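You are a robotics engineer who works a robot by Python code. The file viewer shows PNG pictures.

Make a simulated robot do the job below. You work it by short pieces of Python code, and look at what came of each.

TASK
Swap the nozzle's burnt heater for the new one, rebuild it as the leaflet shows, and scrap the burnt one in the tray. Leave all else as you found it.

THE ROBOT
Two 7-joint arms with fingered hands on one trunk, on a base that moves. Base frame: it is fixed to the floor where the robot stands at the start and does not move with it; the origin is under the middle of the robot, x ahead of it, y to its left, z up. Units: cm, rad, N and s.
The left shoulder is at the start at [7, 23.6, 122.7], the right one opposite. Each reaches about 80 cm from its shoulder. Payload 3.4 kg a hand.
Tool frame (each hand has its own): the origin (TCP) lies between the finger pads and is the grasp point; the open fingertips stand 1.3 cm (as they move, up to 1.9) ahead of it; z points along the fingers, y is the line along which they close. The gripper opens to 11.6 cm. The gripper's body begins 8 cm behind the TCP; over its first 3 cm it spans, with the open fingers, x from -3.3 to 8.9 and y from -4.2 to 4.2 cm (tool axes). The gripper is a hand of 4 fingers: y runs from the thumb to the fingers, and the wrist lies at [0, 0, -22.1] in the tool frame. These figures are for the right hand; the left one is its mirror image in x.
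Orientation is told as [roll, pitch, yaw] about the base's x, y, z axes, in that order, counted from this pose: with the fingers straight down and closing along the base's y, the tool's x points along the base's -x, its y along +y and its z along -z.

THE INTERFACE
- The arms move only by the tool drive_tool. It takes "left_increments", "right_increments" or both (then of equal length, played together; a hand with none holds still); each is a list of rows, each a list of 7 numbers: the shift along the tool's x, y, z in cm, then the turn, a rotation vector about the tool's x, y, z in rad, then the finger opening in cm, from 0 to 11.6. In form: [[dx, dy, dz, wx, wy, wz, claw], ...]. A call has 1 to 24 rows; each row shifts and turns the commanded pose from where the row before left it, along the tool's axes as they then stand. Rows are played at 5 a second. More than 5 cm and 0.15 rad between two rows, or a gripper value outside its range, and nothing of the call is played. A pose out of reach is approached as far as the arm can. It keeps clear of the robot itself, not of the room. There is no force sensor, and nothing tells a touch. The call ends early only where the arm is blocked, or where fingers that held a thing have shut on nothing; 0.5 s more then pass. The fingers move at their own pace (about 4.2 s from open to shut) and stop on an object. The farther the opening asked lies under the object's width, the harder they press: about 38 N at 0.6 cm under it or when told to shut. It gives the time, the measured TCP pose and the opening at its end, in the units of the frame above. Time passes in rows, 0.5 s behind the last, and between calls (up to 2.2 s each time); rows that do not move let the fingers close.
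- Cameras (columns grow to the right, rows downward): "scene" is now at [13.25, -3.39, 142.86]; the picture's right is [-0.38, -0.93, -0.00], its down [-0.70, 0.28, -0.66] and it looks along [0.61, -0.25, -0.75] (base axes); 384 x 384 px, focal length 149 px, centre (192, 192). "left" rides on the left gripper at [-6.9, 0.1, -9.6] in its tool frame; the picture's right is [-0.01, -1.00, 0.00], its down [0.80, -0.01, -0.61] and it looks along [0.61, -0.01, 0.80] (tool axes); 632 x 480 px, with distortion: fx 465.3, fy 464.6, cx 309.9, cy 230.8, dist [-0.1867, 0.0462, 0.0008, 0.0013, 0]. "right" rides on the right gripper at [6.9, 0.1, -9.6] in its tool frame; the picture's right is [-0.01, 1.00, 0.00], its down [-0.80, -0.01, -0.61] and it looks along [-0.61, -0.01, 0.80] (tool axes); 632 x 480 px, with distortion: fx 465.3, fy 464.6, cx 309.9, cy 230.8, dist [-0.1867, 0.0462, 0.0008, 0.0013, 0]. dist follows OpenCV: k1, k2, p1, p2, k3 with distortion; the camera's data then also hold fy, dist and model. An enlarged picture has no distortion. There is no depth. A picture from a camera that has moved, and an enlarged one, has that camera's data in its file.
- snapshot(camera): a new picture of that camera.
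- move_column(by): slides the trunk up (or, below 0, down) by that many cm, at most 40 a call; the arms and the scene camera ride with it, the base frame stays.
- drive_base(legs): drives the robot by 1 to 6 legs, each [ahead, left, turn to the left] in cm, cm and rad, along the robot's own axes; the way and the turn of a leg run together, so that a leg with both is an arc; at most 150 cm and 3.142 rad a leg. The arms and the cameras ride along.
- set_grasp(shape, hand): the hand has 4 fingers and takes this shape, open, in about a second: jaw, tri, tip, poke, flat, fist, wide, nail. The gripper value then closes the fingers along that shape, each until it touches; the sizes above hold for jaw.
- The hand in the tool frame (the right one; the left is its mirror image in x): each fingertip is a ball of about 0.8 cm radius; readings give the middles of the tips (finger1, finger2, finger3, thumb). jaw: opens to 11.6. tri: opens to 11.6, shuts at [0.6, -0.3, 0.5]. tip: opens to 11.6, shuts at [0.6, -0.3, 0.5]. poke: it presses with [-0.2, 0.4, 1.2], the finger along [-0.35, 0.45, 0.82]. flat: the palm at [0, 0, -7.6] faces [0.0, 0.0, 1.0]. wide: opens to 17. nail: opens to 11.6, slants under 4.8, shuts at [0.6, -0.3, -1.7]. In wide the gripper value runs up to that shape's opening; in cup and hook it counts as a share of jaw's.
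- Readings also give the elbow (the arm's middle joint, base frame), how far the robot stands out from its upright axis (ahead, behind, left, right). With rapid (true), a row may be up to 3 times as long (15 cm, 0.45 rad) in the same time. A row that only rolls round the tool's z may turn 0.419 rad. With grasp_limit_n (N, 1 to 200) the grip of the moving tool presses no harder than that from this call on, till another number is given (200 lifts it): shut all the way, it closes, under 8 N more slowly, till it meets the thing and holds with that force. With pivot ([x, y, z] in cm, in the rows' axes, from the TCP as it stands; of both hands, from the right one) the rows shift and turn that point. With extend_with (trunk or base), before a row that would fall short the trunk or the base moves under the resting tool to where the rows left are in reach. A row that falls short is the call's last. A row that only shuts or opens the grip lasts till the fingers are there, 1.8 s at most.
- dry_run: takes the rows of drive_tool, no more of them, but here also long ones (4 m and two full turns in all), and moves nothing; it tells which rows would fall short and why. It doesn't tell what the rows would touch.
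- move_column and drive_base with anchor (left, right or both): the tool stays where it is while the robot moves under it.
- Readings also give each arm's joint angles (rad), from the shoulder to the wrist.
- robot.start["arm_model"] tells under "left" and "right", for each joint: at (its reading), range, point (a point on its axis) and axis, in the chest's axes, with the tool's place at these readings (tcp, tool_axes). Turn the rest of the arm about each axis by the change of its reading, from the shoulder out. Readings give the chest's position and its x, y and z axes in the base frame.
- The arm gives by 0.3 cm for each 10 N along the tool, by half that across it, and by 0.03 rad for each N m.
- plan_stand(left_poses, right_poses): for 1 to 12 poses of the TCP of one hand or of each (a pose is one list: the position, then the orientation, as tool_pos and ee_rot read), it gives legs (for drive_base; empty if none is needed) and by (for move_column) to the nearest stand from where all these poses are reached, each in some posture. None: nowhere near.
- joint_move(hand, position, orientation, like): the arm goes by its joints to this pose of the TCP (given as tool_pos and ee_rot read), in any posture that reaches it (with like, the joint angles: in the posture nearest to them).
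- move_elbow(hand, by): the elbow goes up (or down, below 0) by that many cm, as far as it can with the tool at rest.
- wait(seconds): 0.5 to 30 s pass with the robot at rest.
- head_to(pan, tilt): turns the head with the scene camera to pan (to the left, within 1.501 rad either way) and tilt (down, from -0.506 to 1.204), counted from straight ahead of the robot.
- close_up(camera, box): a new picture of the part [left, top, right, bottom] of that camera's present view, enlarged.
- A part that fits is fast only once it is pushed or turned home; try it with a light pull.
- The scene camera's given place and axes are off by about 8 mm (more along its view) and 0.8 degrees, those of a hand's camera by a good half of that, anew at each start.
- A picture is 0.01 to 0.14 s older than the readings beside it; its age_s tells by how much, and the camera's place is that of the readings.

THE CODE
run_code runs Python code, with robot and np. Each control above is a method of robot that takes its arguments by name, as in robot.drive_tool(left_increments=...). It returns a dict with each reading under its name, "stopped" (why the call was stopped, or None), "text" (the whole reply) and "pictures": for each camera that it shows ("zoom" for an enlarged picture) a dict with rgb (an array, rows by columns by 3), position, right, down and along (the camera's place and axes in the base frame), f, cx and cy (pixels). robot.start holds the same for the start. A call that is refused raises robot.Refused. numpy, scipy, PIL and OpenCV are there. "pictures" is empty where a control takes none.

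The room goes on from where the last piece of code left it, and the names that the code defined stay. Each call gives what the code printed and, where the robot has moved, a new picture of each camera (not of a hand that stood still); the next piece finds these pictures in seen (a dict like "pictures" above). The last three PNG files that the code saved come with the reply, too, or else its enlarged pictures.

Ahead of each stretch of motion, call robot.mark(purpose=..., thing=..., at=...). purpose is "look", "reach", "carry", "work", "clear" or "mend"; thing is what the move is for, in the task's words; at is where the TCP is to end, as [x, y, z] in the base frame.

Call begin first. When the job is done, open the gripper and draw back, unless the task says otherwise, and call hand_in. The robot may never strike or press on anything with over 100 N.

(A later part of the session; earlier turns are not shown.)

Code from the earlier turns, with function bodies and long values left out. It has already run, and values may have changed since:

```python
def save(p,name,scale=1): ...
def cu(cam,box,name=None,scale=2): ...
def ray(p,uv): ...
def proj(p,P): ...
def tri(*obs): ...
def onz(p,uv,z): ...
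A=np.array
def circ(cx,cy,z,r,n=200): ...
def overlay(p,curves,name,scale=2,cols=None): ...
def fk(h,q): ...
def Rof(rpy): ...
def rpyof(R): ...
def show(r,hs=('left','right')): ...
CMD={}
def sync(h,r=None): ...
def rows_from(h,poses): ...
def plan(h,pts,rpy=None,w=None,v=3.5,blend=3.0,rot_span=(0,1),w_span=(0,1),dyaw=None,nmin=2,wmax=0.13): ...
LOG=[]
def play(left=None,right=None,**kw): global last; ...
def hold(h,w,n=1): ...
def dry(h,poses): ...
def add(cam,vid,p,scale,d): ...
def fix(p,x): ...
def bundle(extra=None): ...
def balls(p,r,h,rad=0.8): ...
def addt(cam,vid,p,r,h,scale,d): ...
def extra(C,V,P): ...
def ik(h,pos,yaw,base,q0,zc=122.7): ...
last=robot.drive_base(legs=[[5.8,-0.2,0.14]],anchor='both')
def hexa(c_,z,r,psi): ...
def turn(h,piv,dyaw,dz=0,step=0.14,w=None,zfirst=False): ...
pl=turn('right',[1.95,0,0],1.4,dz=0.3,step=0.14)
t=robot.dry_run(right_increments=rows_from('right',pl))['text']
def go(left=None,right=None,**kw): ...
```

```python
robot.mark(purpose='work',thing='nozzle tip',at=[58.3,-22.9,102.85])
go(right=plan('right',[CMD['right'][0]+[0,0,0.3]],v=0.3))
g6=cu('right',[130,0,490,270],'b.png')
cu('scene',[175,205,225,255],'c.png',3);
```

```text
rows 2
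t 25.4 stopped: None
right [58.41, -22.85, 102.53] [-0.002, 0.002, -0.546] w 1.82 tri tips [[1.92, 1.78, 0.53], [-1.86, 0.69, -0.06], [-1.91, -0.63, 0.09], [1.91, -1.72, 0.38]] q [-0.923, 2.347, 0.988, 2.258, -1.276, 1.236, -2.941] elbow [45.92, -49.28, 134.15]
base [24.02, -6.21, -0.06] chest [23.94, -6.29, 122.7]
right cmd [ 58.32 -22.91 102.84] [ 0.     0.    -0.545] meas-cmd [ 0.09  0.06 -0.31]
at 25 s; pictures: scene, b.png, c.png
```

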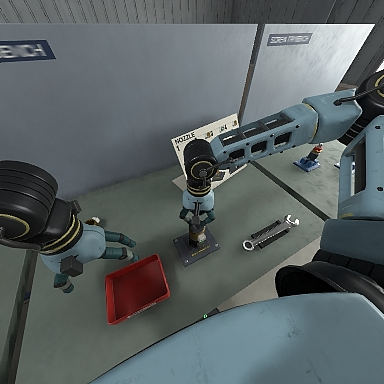

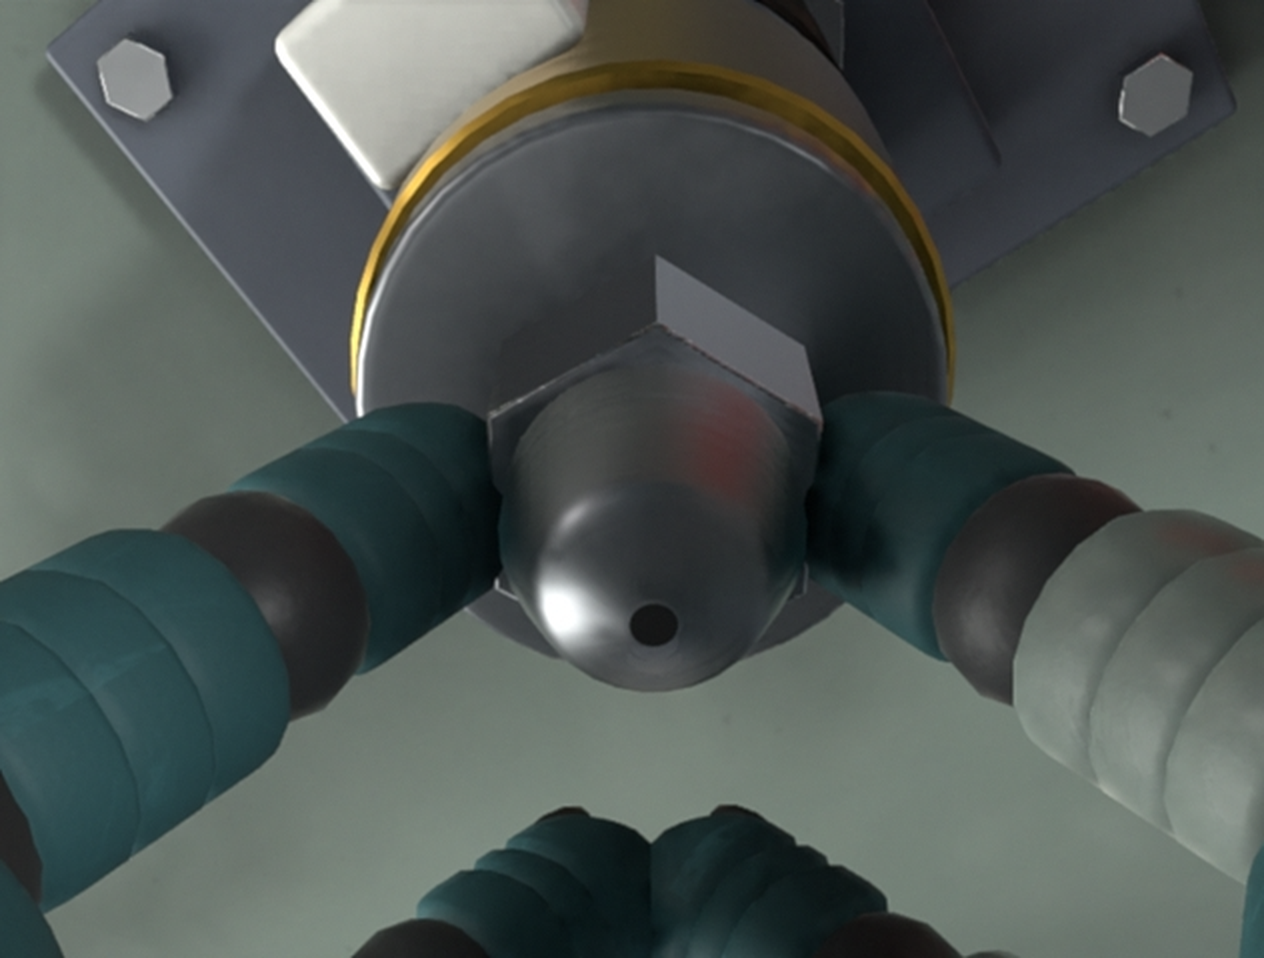

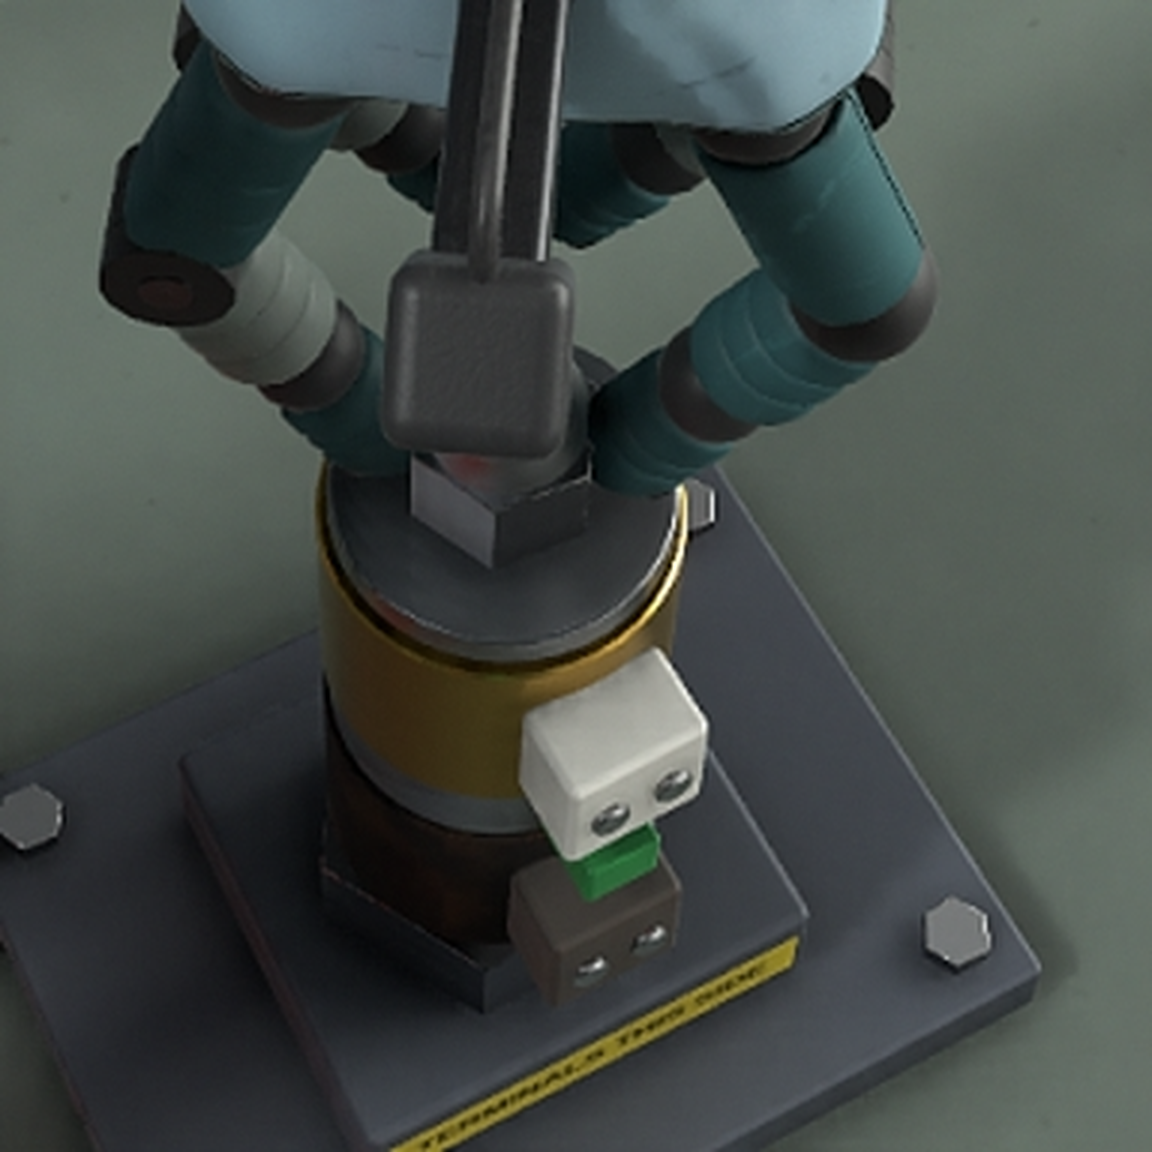

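```python
def roll(h,piv,dyaw,step=0.4,pre=(),**kw):
    """pure roll about a vertical axis through the pivot; pre = (dz_up,w) rows before it"""
    global last
    n=int(np.ceil(abs(dyaw)/step));rows=[];w=CMD[h][2];dzs=0
    for dz,w in pre: rows.append([0,0,-dz,0,0,0,w]);dzs+=dz
    rows+=[[0,0,0,0,0,-dyaw/n,w]]*n
    last=robot.drive_tool(**{h+'_increments':rows},pivot=list(piv),**kw)
    CMD[h]=list(turn(h,piv,dyaw,dz=dzs,w=w)[-1]);LOG.append(last);show(last,(h,))
    print(h,'cmd',CMD[h][0].round(2),rpyof(CMD[h][1]).round(3),'meas-cmd',(A(last[h+'_tool_pos'])-CMD[h][0]).round(2))
robot.mark(purpose='work',thing='nozzle tip',at=[58.4,-21.0,102.3])
roll('right',[1.95,0,0],-5.256,step=0.38,pre=[(-0.3,1.6),(0,3.9),(-0.24,3.9)])
g7=cu('right',[130,0,490,270],'b.png')
```

```text
Traceback (most recent call last):
  File "code24", line 12, in <module>
    roll('right',[1.95,0,0],-5.256,step=0.38,pre=[(-0.3,1.6),(0,3.9),(-0.24,3.9)])
    ~~~~^^^^^^^^^^^^^^^^^^^^^^^^^^^^^^^^^^^^^^^^^^^^^^^^^^^^^^^^^^^^^^^^^^^^^^^^^^
  File "code24", line 8, in roll
    last=robot.drive_tool(**{h+'_increments':rows},pivot=list(piv),**kw)
Refused: row 4 steps farther than a row can; nothing moved
at 25 s; pictures: scene
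```

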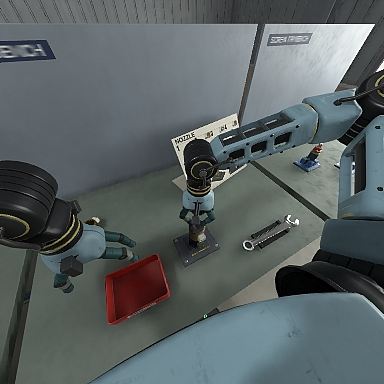

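```python
def chain(h,*fs):
    """each f() returns poses planned from the running commanded pose"""
    keep=CMD[h];out=[]
    for f in fs:
        x=f();out+=x;CMD[h]=list(x[-1])
    CMD[h]=keep;return out
def dzrow(h,dz,w=None): return [(CMD[h][0]+[0,0,dz],CMD[h][1],CMD[h][2] if w is None else w)]
H='right'
robot.mark(purpose='work',thing='nozzle tip',at=[58.4,-21.0,102.3])
go(right=chain(H,lambda:dzrow(H,-0.35),lambda:hold(H,4.1)))
go(right=turn(H,[1.95,0,0],-5.256,dz=-0.19,step=0.24),rapid=True)
g7=cu('right',[130,0,490,270],'b.png')
```

```text
rows 2
t 26.6 stopped: None
right [58.49, -22.89, 102.3] [-0.002, 0.004, -0.546] w 4.04 tri tips [[1.93, 2.93, 0.53], [-1.91, 2.68, 0.38], [-1.87, -2.68, 0.36], [1.95, -2.78, 0.37]] q [-0.925, 2.349, 0.986, 2.257, -1.276, 1.234, -2.943] elbow [45.74, -48.95, 134.04]
base [24.02, -6.21, -0.06] chest [23.89, -6.27, 122.72]
right cmd [ 58.32 -22.91 102.49] [ 0.     0.    -0.545] meas-cmd [ 0.17  0.02 -0.19]
rows 22
t 31.6 stopped: None
right [58.42, -21.06, 102.19] [0.002, 0.003, 0.477] w 4.1 tri tips [[1.93, 2.93, 0.53], [-1.87, 2.73, 0.4], [-1.91, -2.9, 0.51], [1.95, -2.78, 0.37]] q [-0.859, 2.468, 0.92, 2.236, -1.21, 1.134, 2.334] elbow [46.77, -46.46, 136.3]
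base [24.02, -6.21, -0.06] chest [23.91, -6.27, 122.76]
right cmd [ 58.38 -20.99 102.3 ] [0.    0.    0.483] meas-cmd [ 0.04 -0.07 -0.11]
at 32 s; pictures: scene, right, b.png
```

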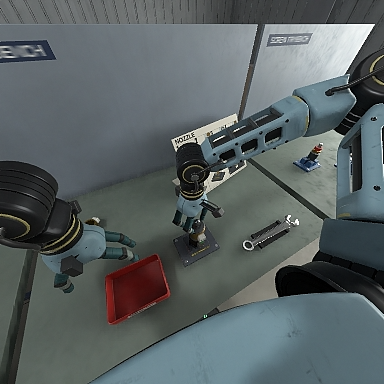

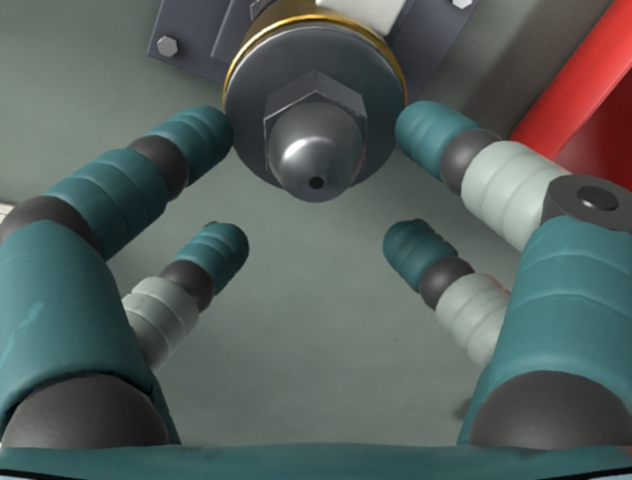

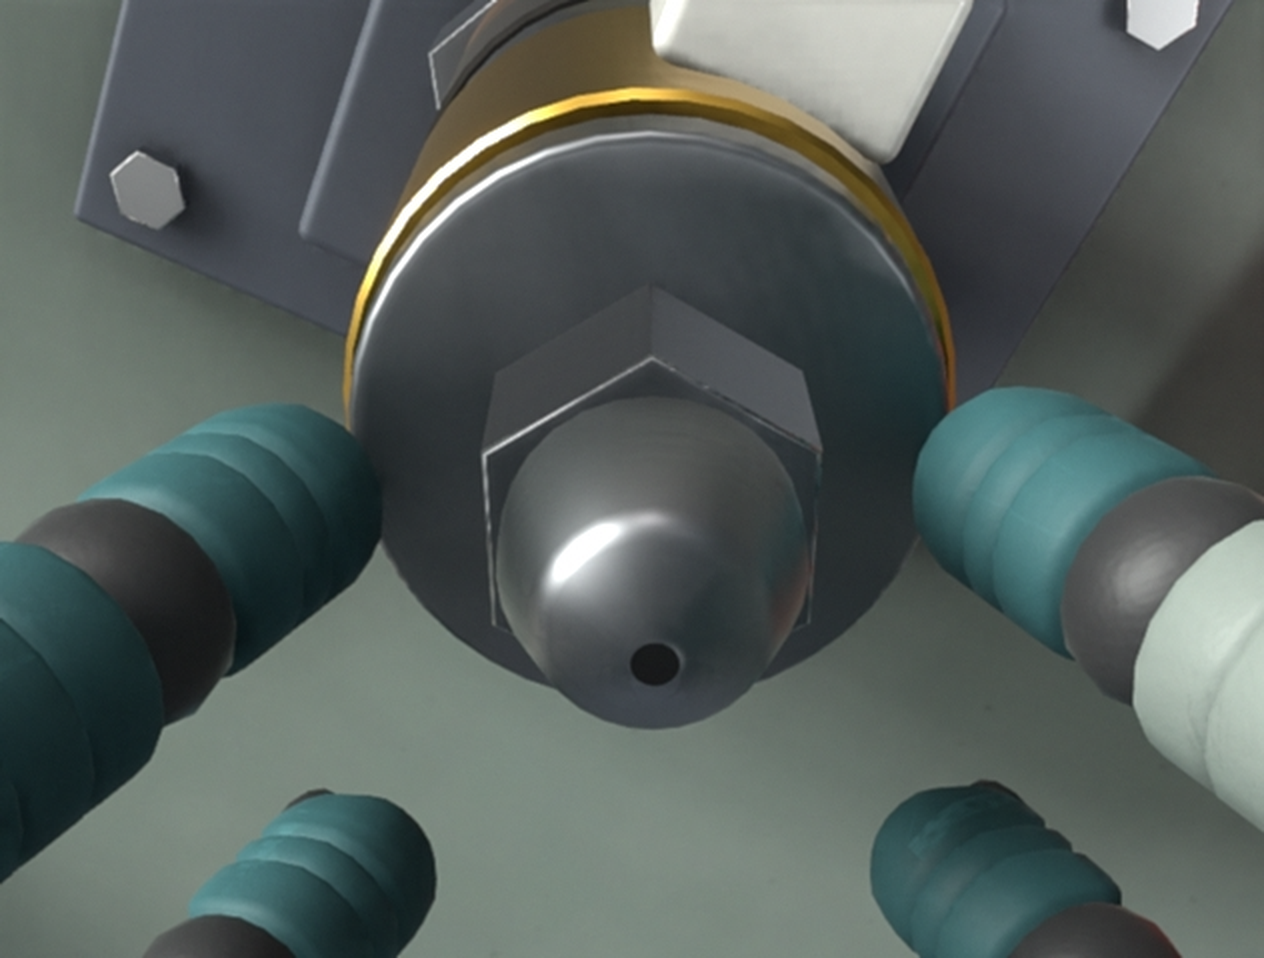

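```python
robot.mark(purpose='work',thing='nozzle tip',at=[55.0,-20.9,102.7])
go(right=hold(H,1.6,2))
g8a=cu('right',[130,0,490,270],'a.png');st8=last
pl=turn(H,[1.92,0,0],2.19,dz=0.1,step=0.146)
pl=[(p+[0,0,min(0.3,0.1*(i+1))],R,w) for i,(p,R,w) in enumerate(pl)]
go(right=pl)
g8=cu('right',[130,0,490,270],'b.png')
cu('scene',[175,205,225,255],'c.png',3);
```

```text
rows 2
t 32.9 stopped: None
right [58.44, -20.97, 102.2] [0.002, 0.003, 0.479] w 2.01 tri tips [[1.88, 1.75, 0.35], [-1.88, 0.73, 0.12], [-1.92, -0.66, 0.15], [1.94, -1.83, 0.43]] q [-0.859, 2.468, 0.92, 2.234, -1.208, 1.134, 2.33] elbow [46.89, -46.42, 136.43]
base [24.02, -6.21, -0.06] chest [23.88, -6.24, 122.76]
right cmd [ 58.38 -20.99 102.3 ] [0.    0.    0.483] meas-cmd [ 0.06  0.02 -0.1 ]
rows 15
t 36.4 stopped: None
right [54.97, -20.97, 102.52] [-0.002, -0.007, 2.669] w 1.73 tri tips [[1.87, 1.7, 0.49], [-1.88, 0.73, 0.12], [-1.89, -0.58, 0.11], [1.94, -1.83, 0.43]] q [-0.932, 2.363, 1.04, 2.363, -1.281, 1.225, 0.257] elbow [45.81, -48.3, 133.97]
base [24.02, -6.21, -0.06] chest [23.88, -6.28, 122.69]
right cmd [ 54.96 -21.01 102.7 ] [0.    0.    2.673] meas-cmd [ 0.01  0.04 -0.18]
at 36 s; pictures: scene, right, a.png, b.png, c.png
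```

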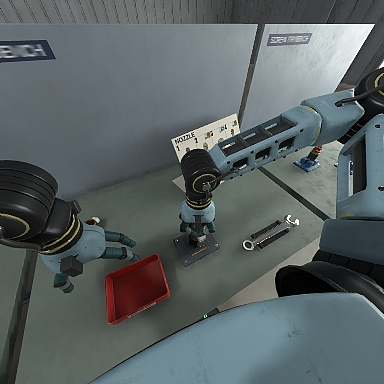

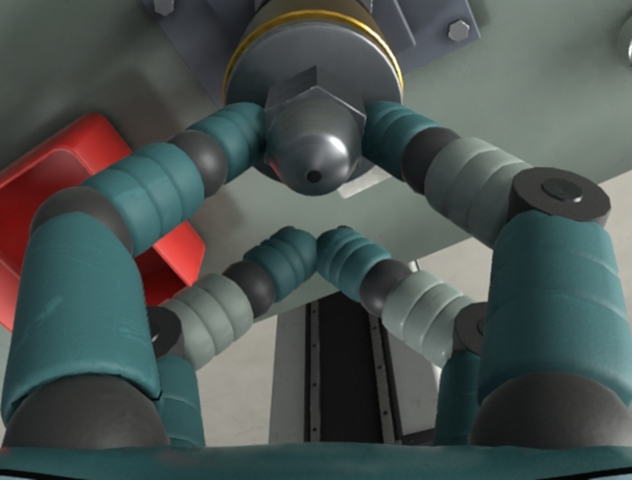

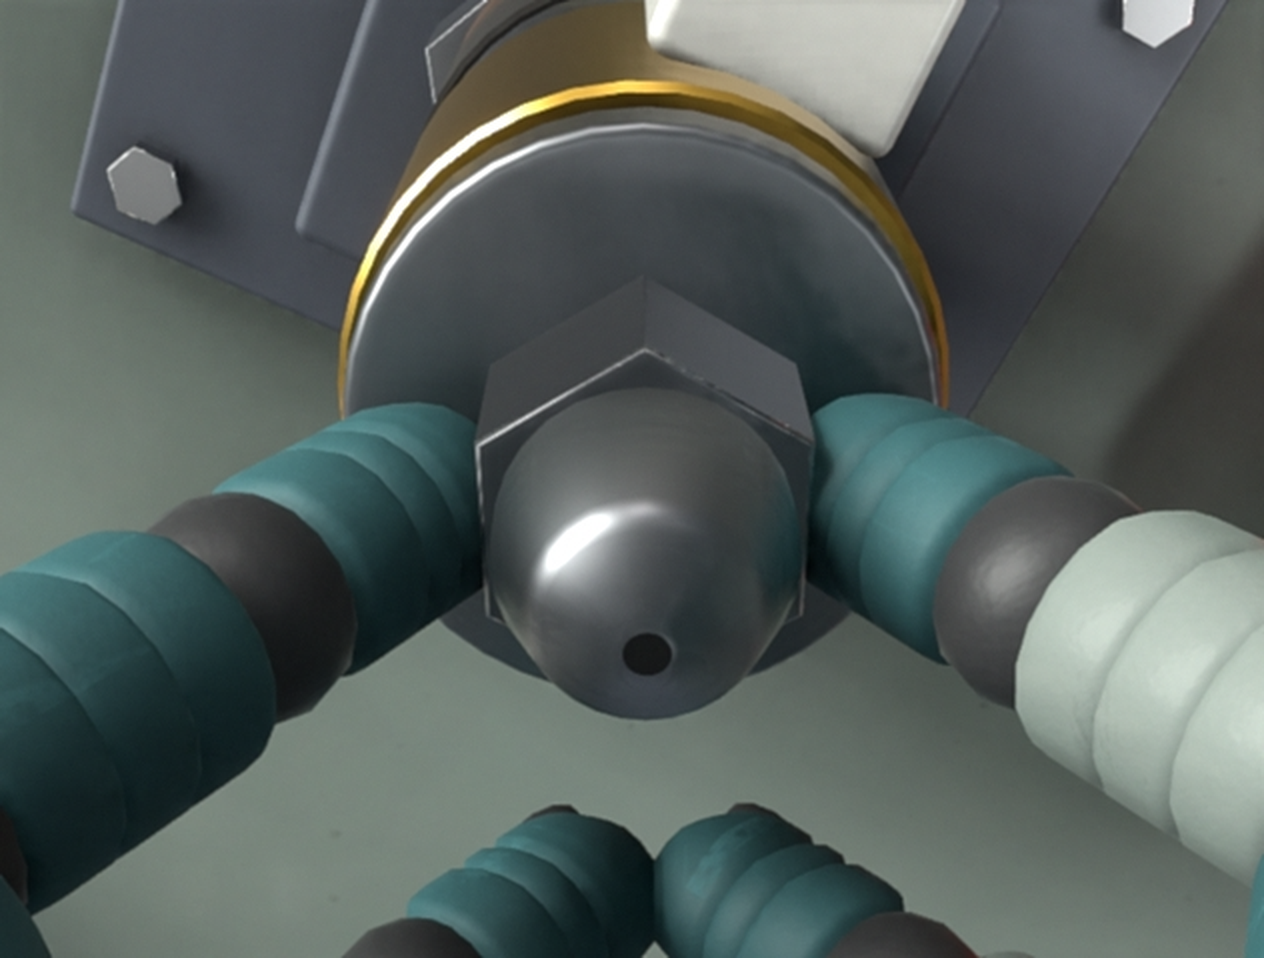

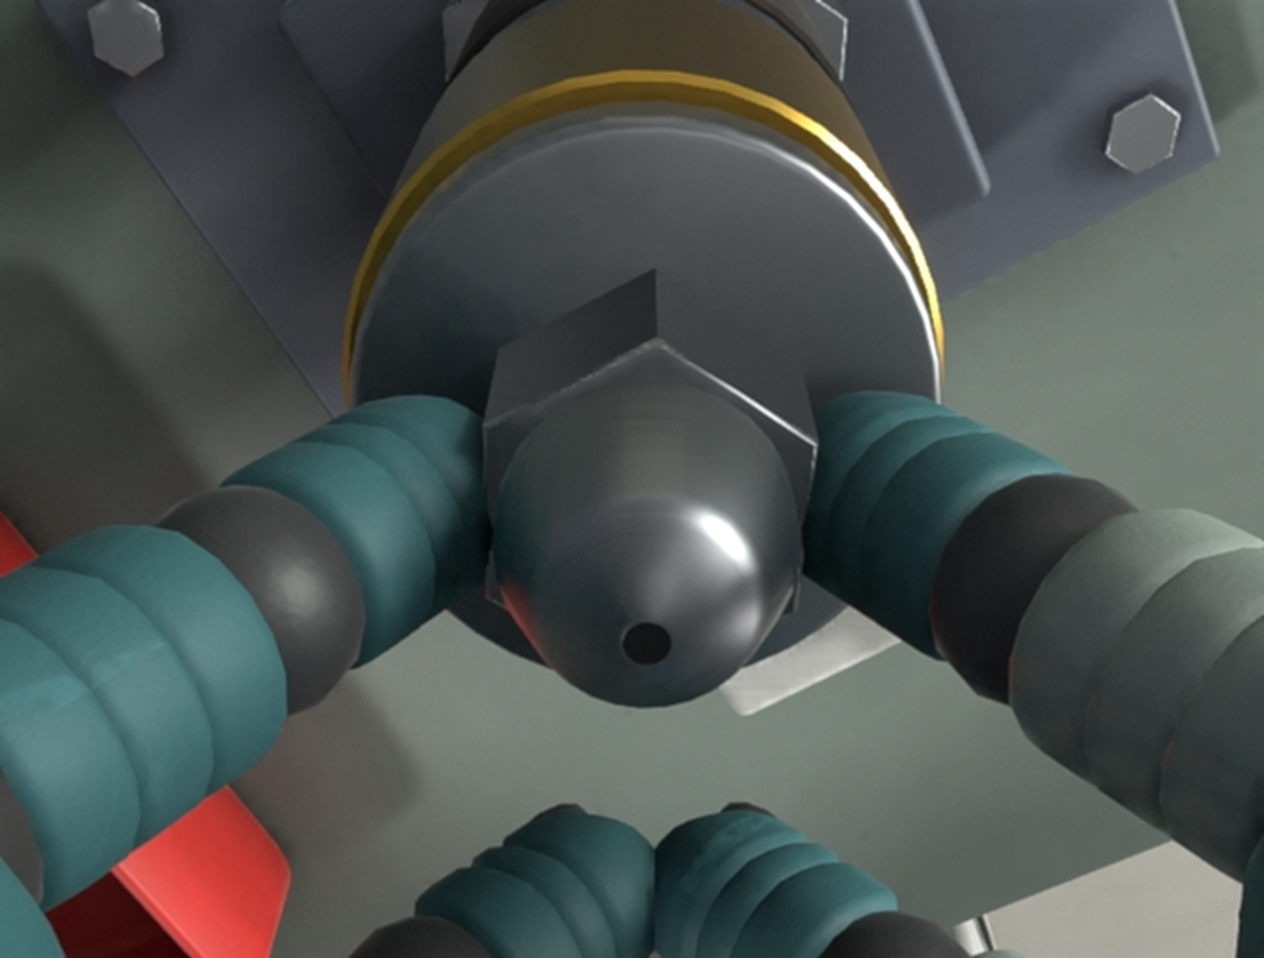

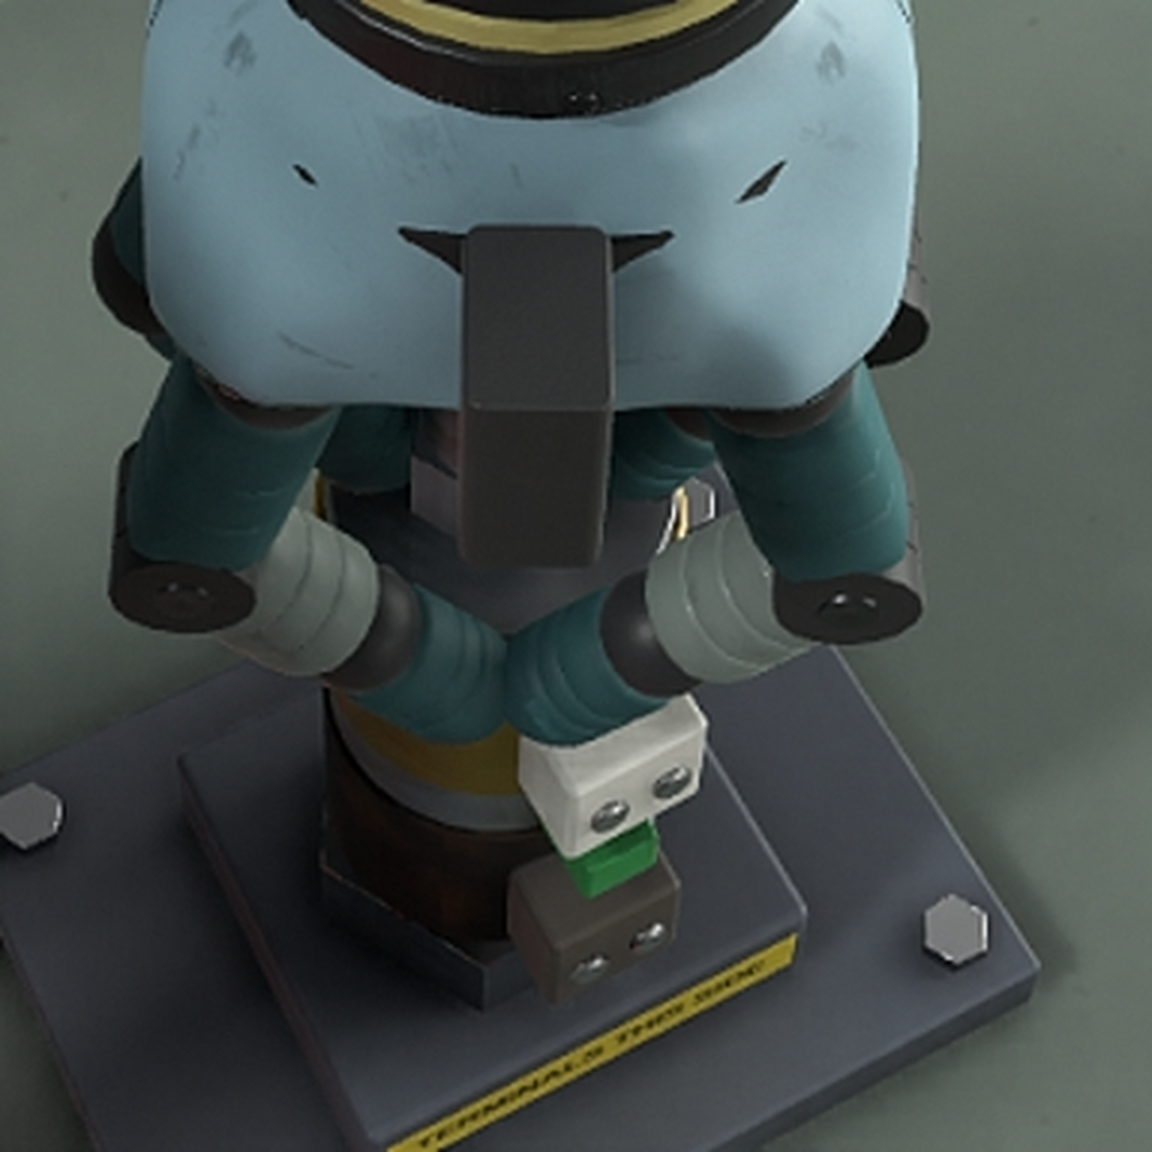

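```python
robot.mark(purpose='work',thing='nozzle tip',at=[58.2,-23.0,102.9])
go(right=turn(H,[1.92,0,0],3.02,dz=0.22,step=0.146))
g9=cu('right',[130,0,490,270],'b.png')
cu('scene',[175,205,225,255],'c.png',3);
```

```text
rows 21
t 41.2 stopped: None
right [58.38, -23.05, 102.82] [-0.004, -0.004, -0.588] w 1.74 tri tips [[1.87, 1.7, 0.49], [-1.92, 0.58, 0.11], [-1.89, -0.58, 0.11], [1.94, -1.83, 0.43]] q [-0.958, 2.327, 1.037, 2.262, -1.293, 1.276, -2.887] elbow [45.75, -49.31, 133.22]
base [24.02, -6.21, -0.06] chest [23.95, -6.25, 122.74]
right cmd [ 58.27 -22.95 102.92] [ 0.     0.    -0.591] meas-cmd [ 0.11 -0.1  -0.1 ]
at 41 s; pictures: scene, right, b.png, c.png
```

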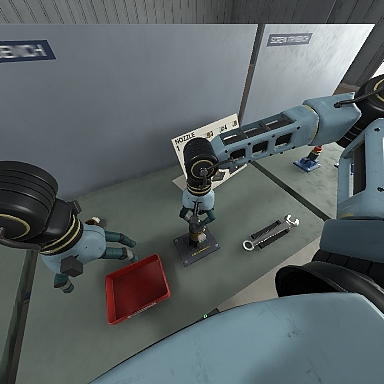

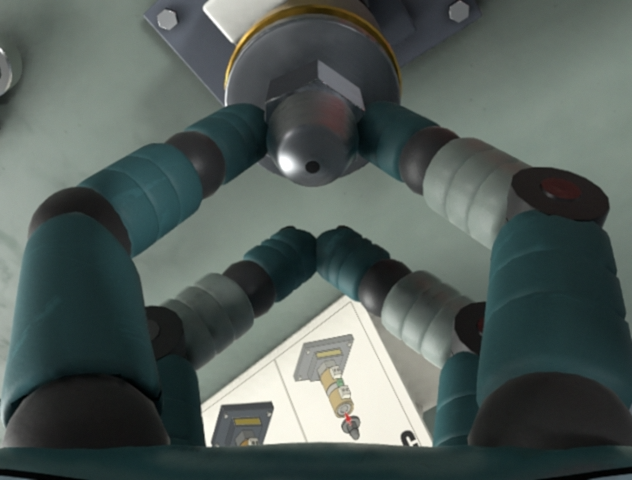

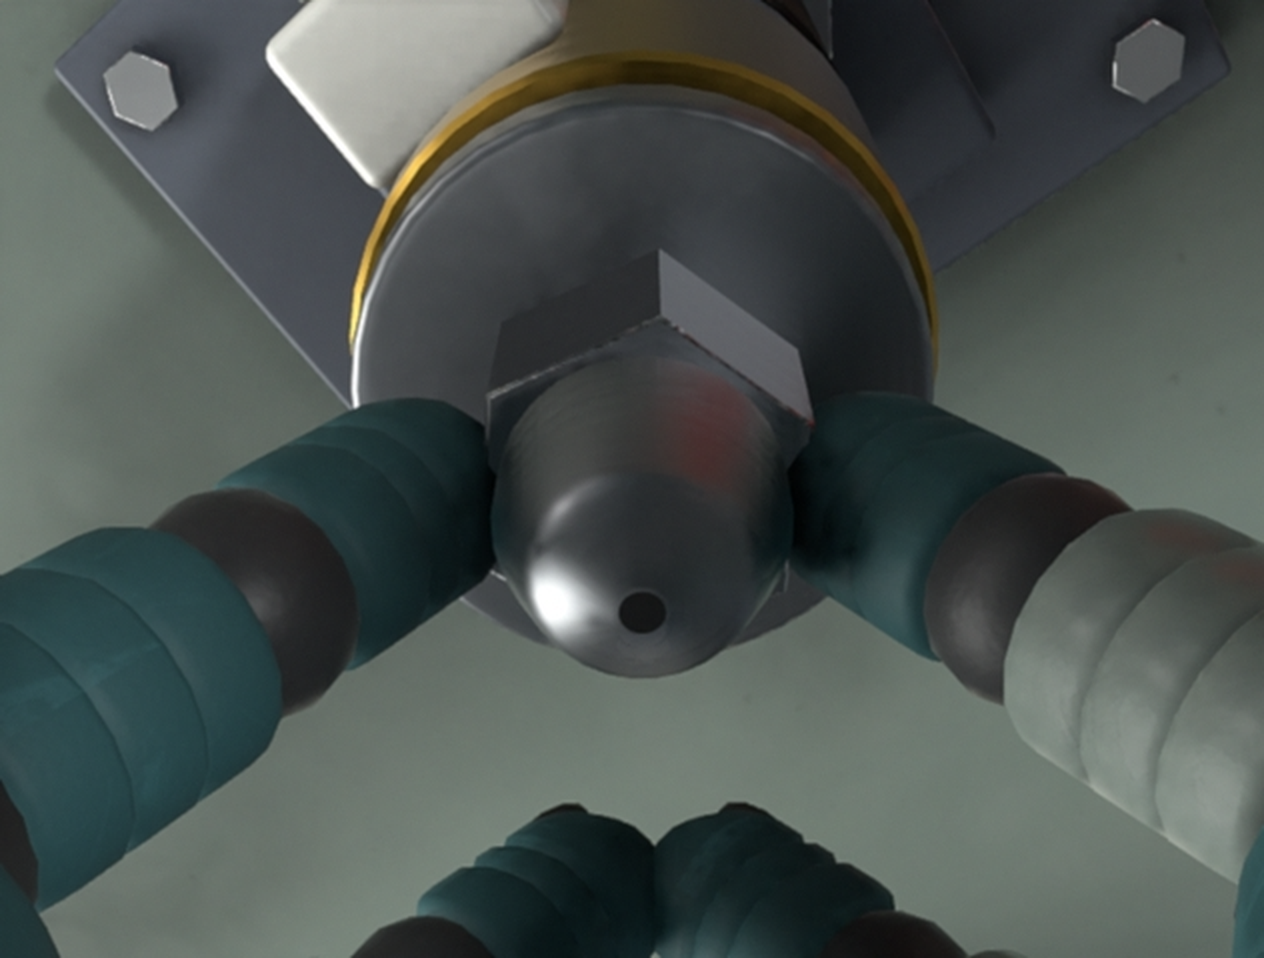

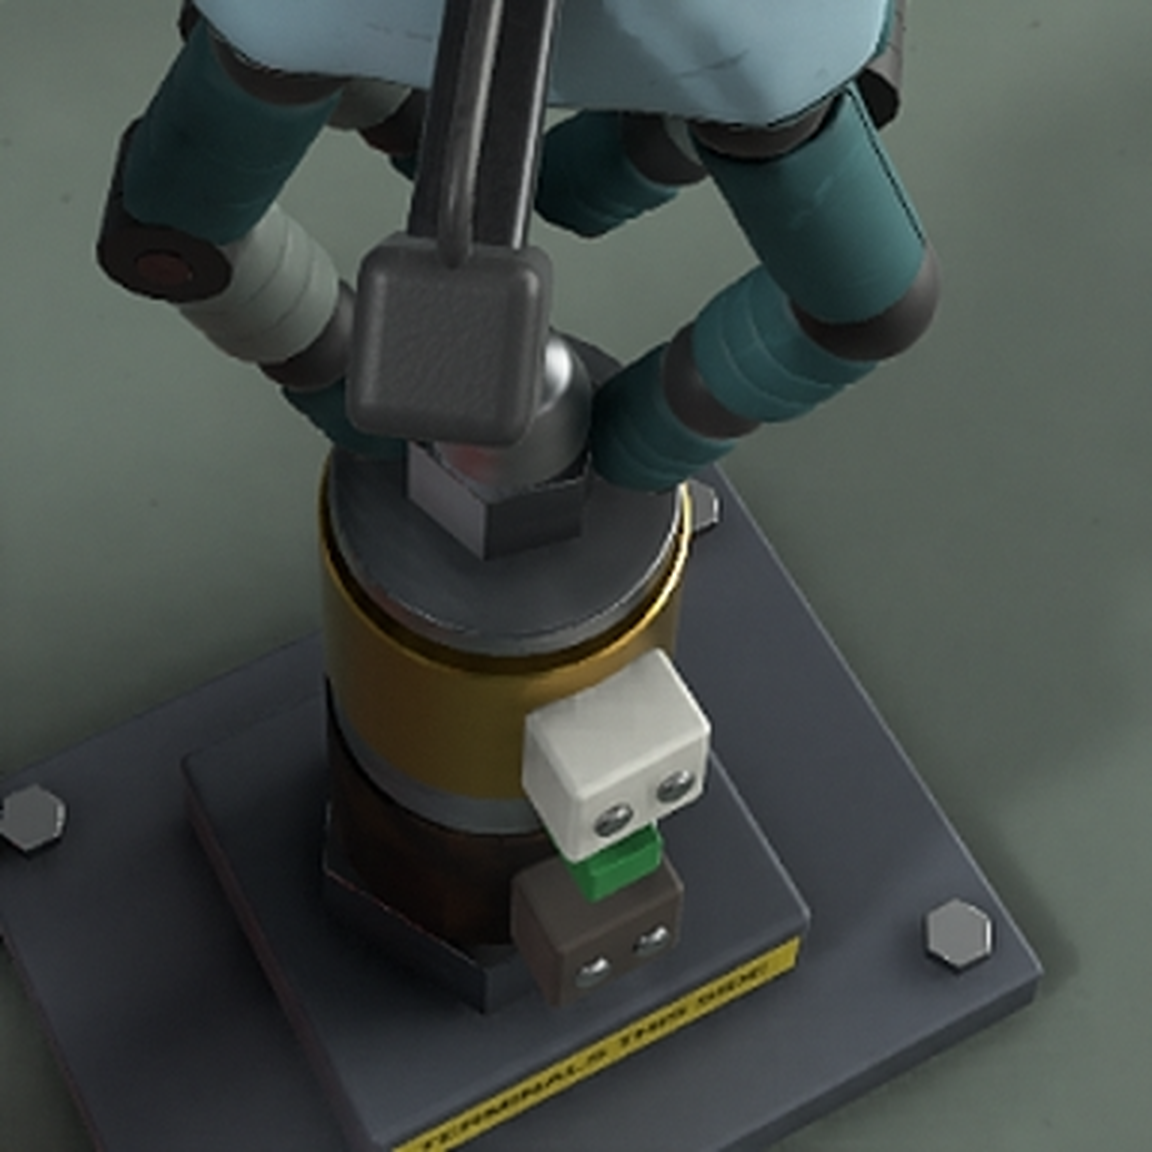

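```python
robot.mark(purpose='work',thing='nozzle tip',at=[58.3,-22.95,103.2])
go(right=plan('right',[CMD['right'][0]+[0,0,0.3]],v=0.3))
g10=cu('right',[130,0,490,270],'b.png')
cu('scene',[175,205,225,255],'c.png',3);
```

```text
rows 2
t 42.3 stopped: None
right [58.51, -22.96, 103.35] [-0.004, -0.004, -0.59] w 1.68 tri tips [[1.92, 1.77, 0.45], [-1.93, 0.65, 0.13], [-1.98, -0.66, 0.09], [1.73, -1.71, 0.5]] q [-0.949, 2.323, 1.042, 2.26, -1.283, 1.285, -2.89] elbow [45.44, -49.67, 133.31]
base [24.02, -6.21, -0.06] chest [23.93, -6.24, 122.75]
right cmd [ 58.27 -22.95 103.22] [ 0.     0.    -0.591] meas-cmd [ 0.24 -0.01  0.13]
at 42 s; pictures: scene, right, b.png, c.png
```

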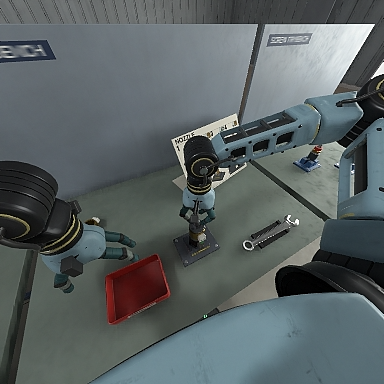

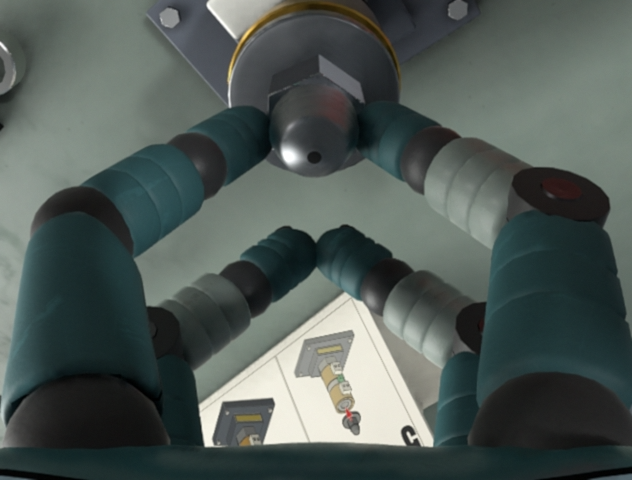

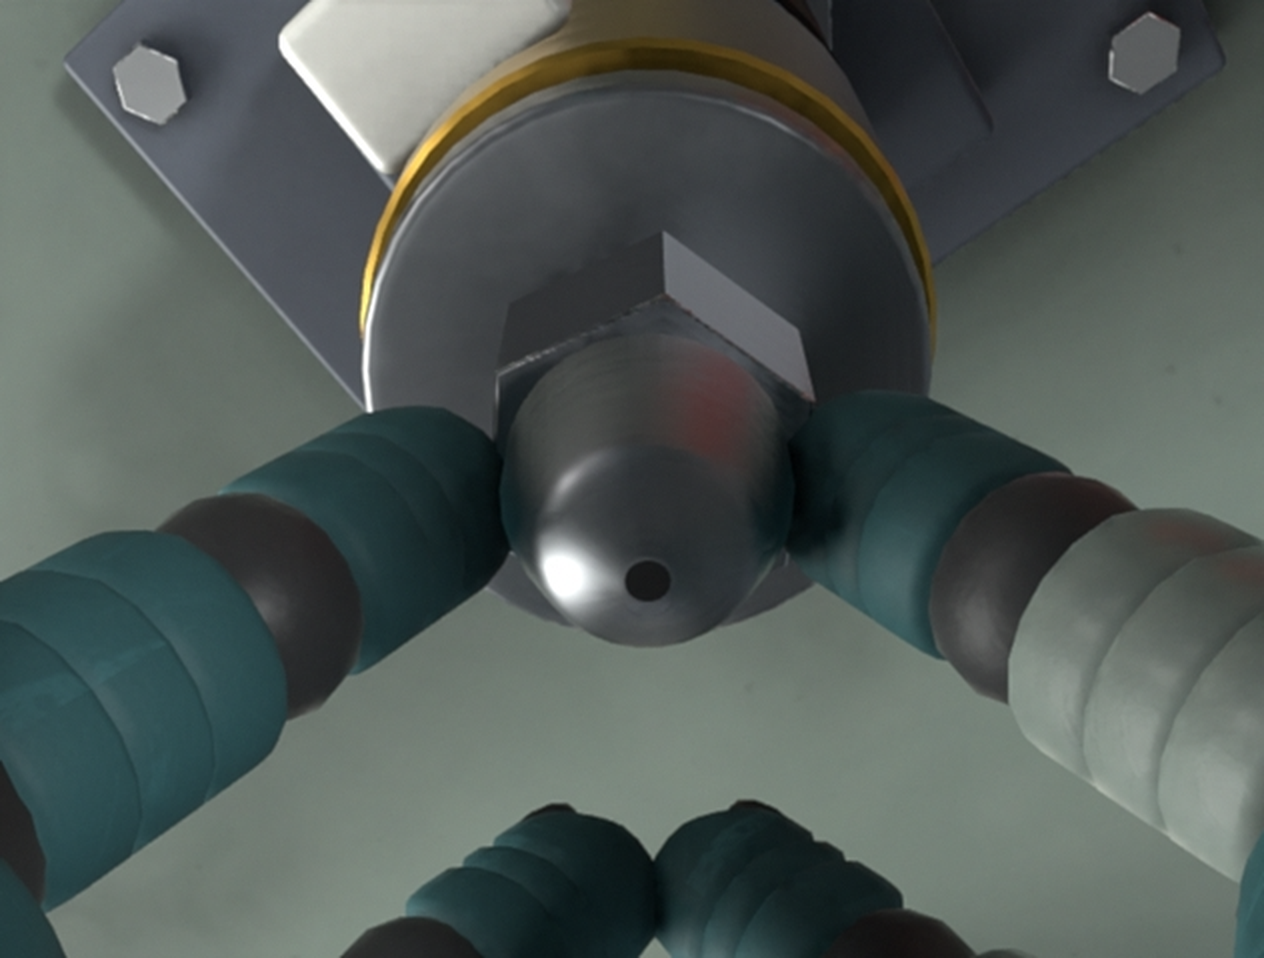

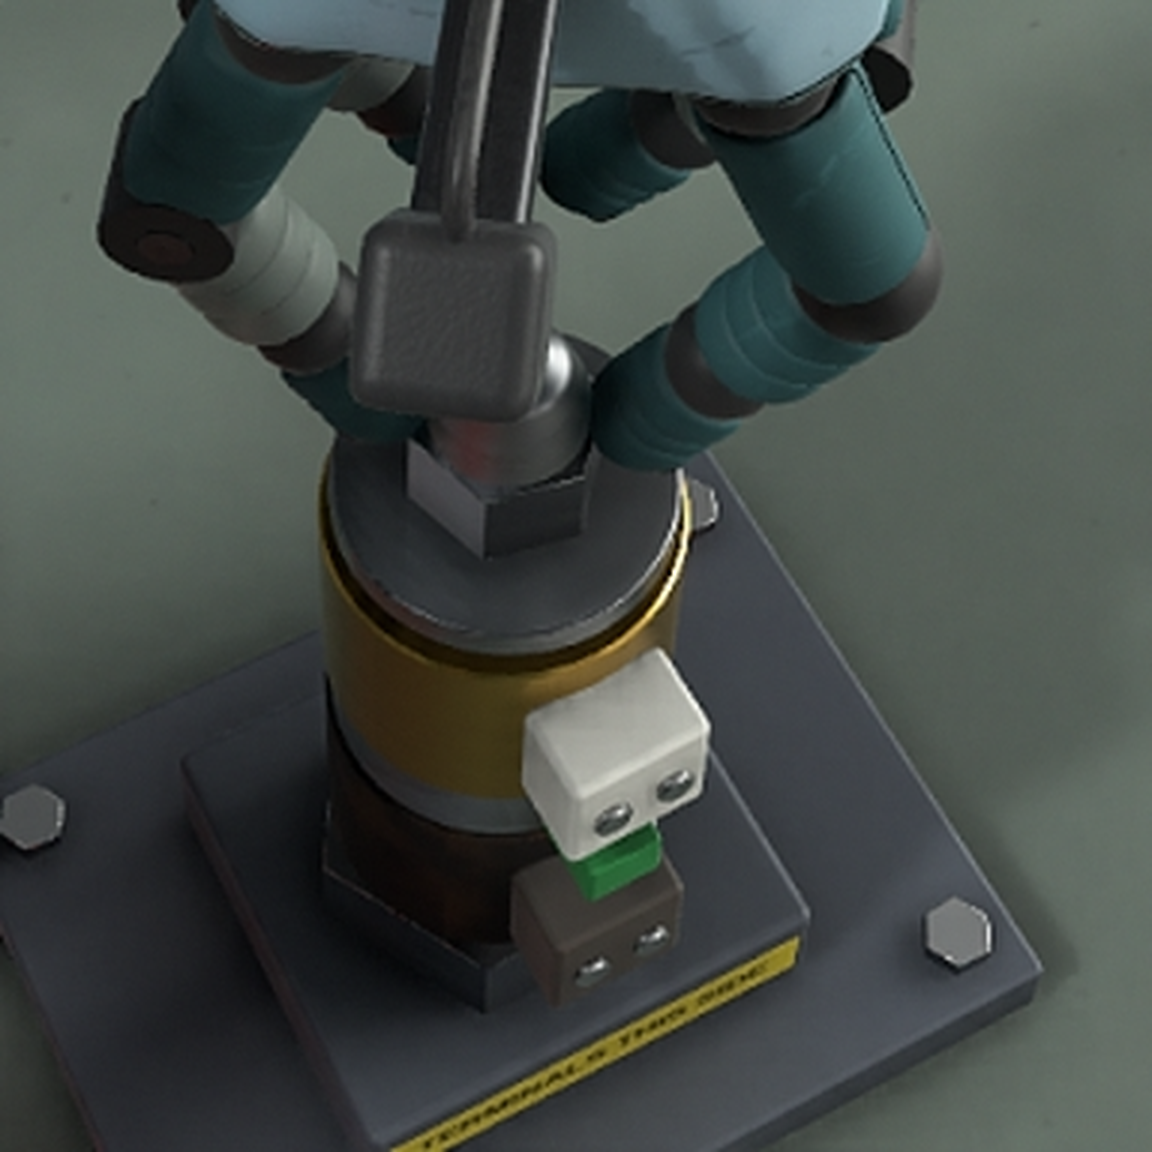

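```python
robot.mark(purpose='work',thing='nozzle tip',at=[58.5,-21.2,102.55])
go(right=hold(H,4.1))
go(right=turn(H,[1.92,0,0],-5.349,dz=-0.67,step=0.24),rapid=True)
g11=cu('right',[130,0,490,270],'b.png')
```

```text
rows 1
t 44.2 stopped: None
right [58.41, -22.98, 103.27] [-0.004, -0.002, -0.588] w 4.02 tri tips [[1.9, 2.93, 0.49], [-1.89, 2.88, 0.48], [-1.96, -2.81, 0.48], [1.86, -2.86, 0.47]] q [-0.953, 2.327, 1.042, 2.258, -1.281, 1.281, -2.892] elbow [45.93, -49.44, 133.64]
base [24.02, -6.21, -0.06] chest [23.89, -6.27, 122.74]
right cmd [ 58.27 -22.95 103.22] [ 0.     0.    -0.591] meas-cmd [ 0.14 -0.03  0.05]
rows 23
t 49.4 stopped: None
right [58.61, -21.19, 102.56] [0.003, 0.001, 0.339] w 4.02 tri tips [[1.9, 2.93, 0.49], [-1.89, 2.88, 0.48], [-1.96, -2.81, 0.48], [1.86, -2.86, 0.47]] q [-0.808, 2.485, 0.876, 2.234, -1.175, 1.105, 2.445] elbow [46.28, -46.14, 137.22]
base [24.02, -6.21, -0.06] chest [23.81, -6.32, 122.8]
right cmd [ 58.48 -21.24 102.55] [0.    0.    0.344] meas-cmd [0.13 0.05 0.01]
at 49 s; pictures: scene, right, b.png
```

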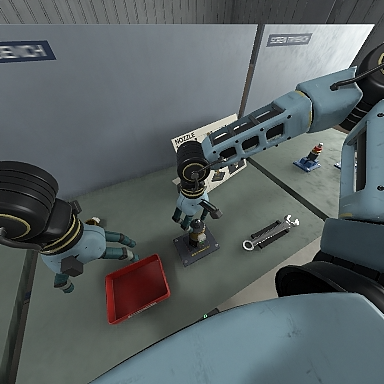

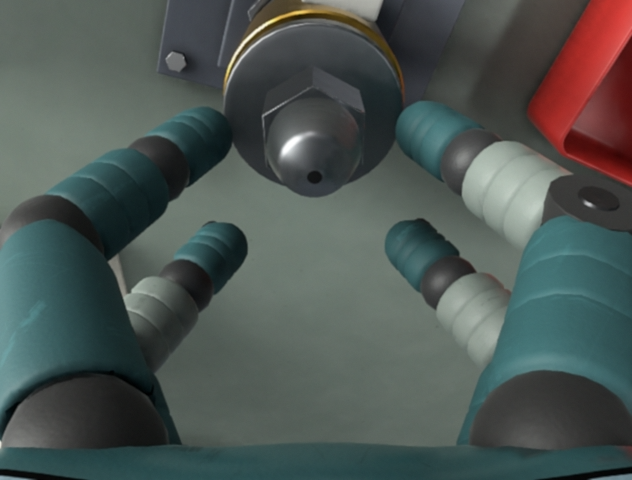

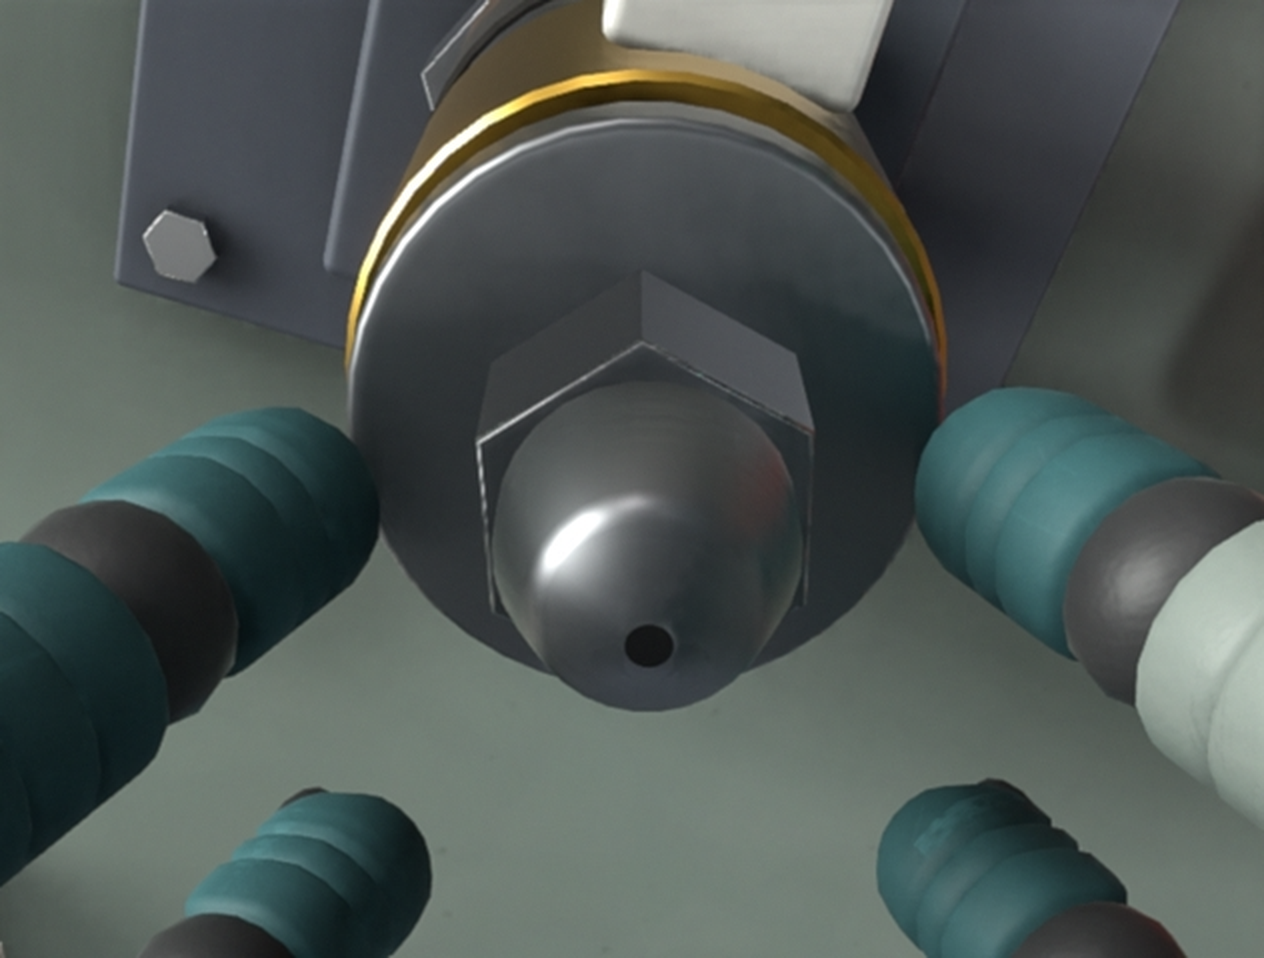

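```python
robot.mark(purpose='work',thing='nozzle tip',at=[58.2,-23.0,102.85])
go(right=chain(H,lambda:dzrow(H,-0.08,3.4),lambda:hold(H,1.2,2)))
g12a=cu('right',[130,0,490,270],'a.png')
go(right=turn(H,[1.92,0,0],5.3,dz=0.36,step=0.148))
g12=cu('right',[130,0,490,270],'b.png')
cu('scene',[175,205,225,255],'c.png',3);
```

```text
rows 3
t 51.6 stopped: None
right [58.5, -21.24, 102.41] [0.003, 0.0, 0.343] w 1.8 tri tips [[1.85, 1.64, 0.38], [-1.88, 0.44, 0.05], [-1.98, -0.44, 0.08], [1.96, -1.62, 0.33]] q [-0.81, 2.485, 0.874, 2.234, -1.176, 1.101, 2.443] elbow [46.28, -46.14, 137.22]
base [24.02, -6.21, -0.06] chest [23.81, -6.33, 122.79]
right cmd [ 58.48 -21.24 102.47] [0.    0.    0.344] meas-cmd [ 0.02 -0.   -0.06]
rows 36
t 59.8 stopped: None
right [58.33, -23.02, 102.65] [0.001, 0.001, -0.637] w 1.79 tri tips [[1.85, 1.64, 0.38], [-1.88, 0.44, 0.05], [-1.98, -0.44, 0.08], [1.88, -1.67, 0.28]] q [-0.925, 2.335, 0.997, 2.265, -1.279, 1.244, -2.85] elbow [45.29, -49.45, 133.54]
base [24.02, -6.21, -0.06] chest [23.88, -6.38, 122.67]
right cmd [ 58.22 -23.03 102.83] [ 0.    0.   -0.64] meas-cmd [ 0.11  0.01 -0.18]
at 60 s; pictures: scene, right, a.png, b.png, c.png
```

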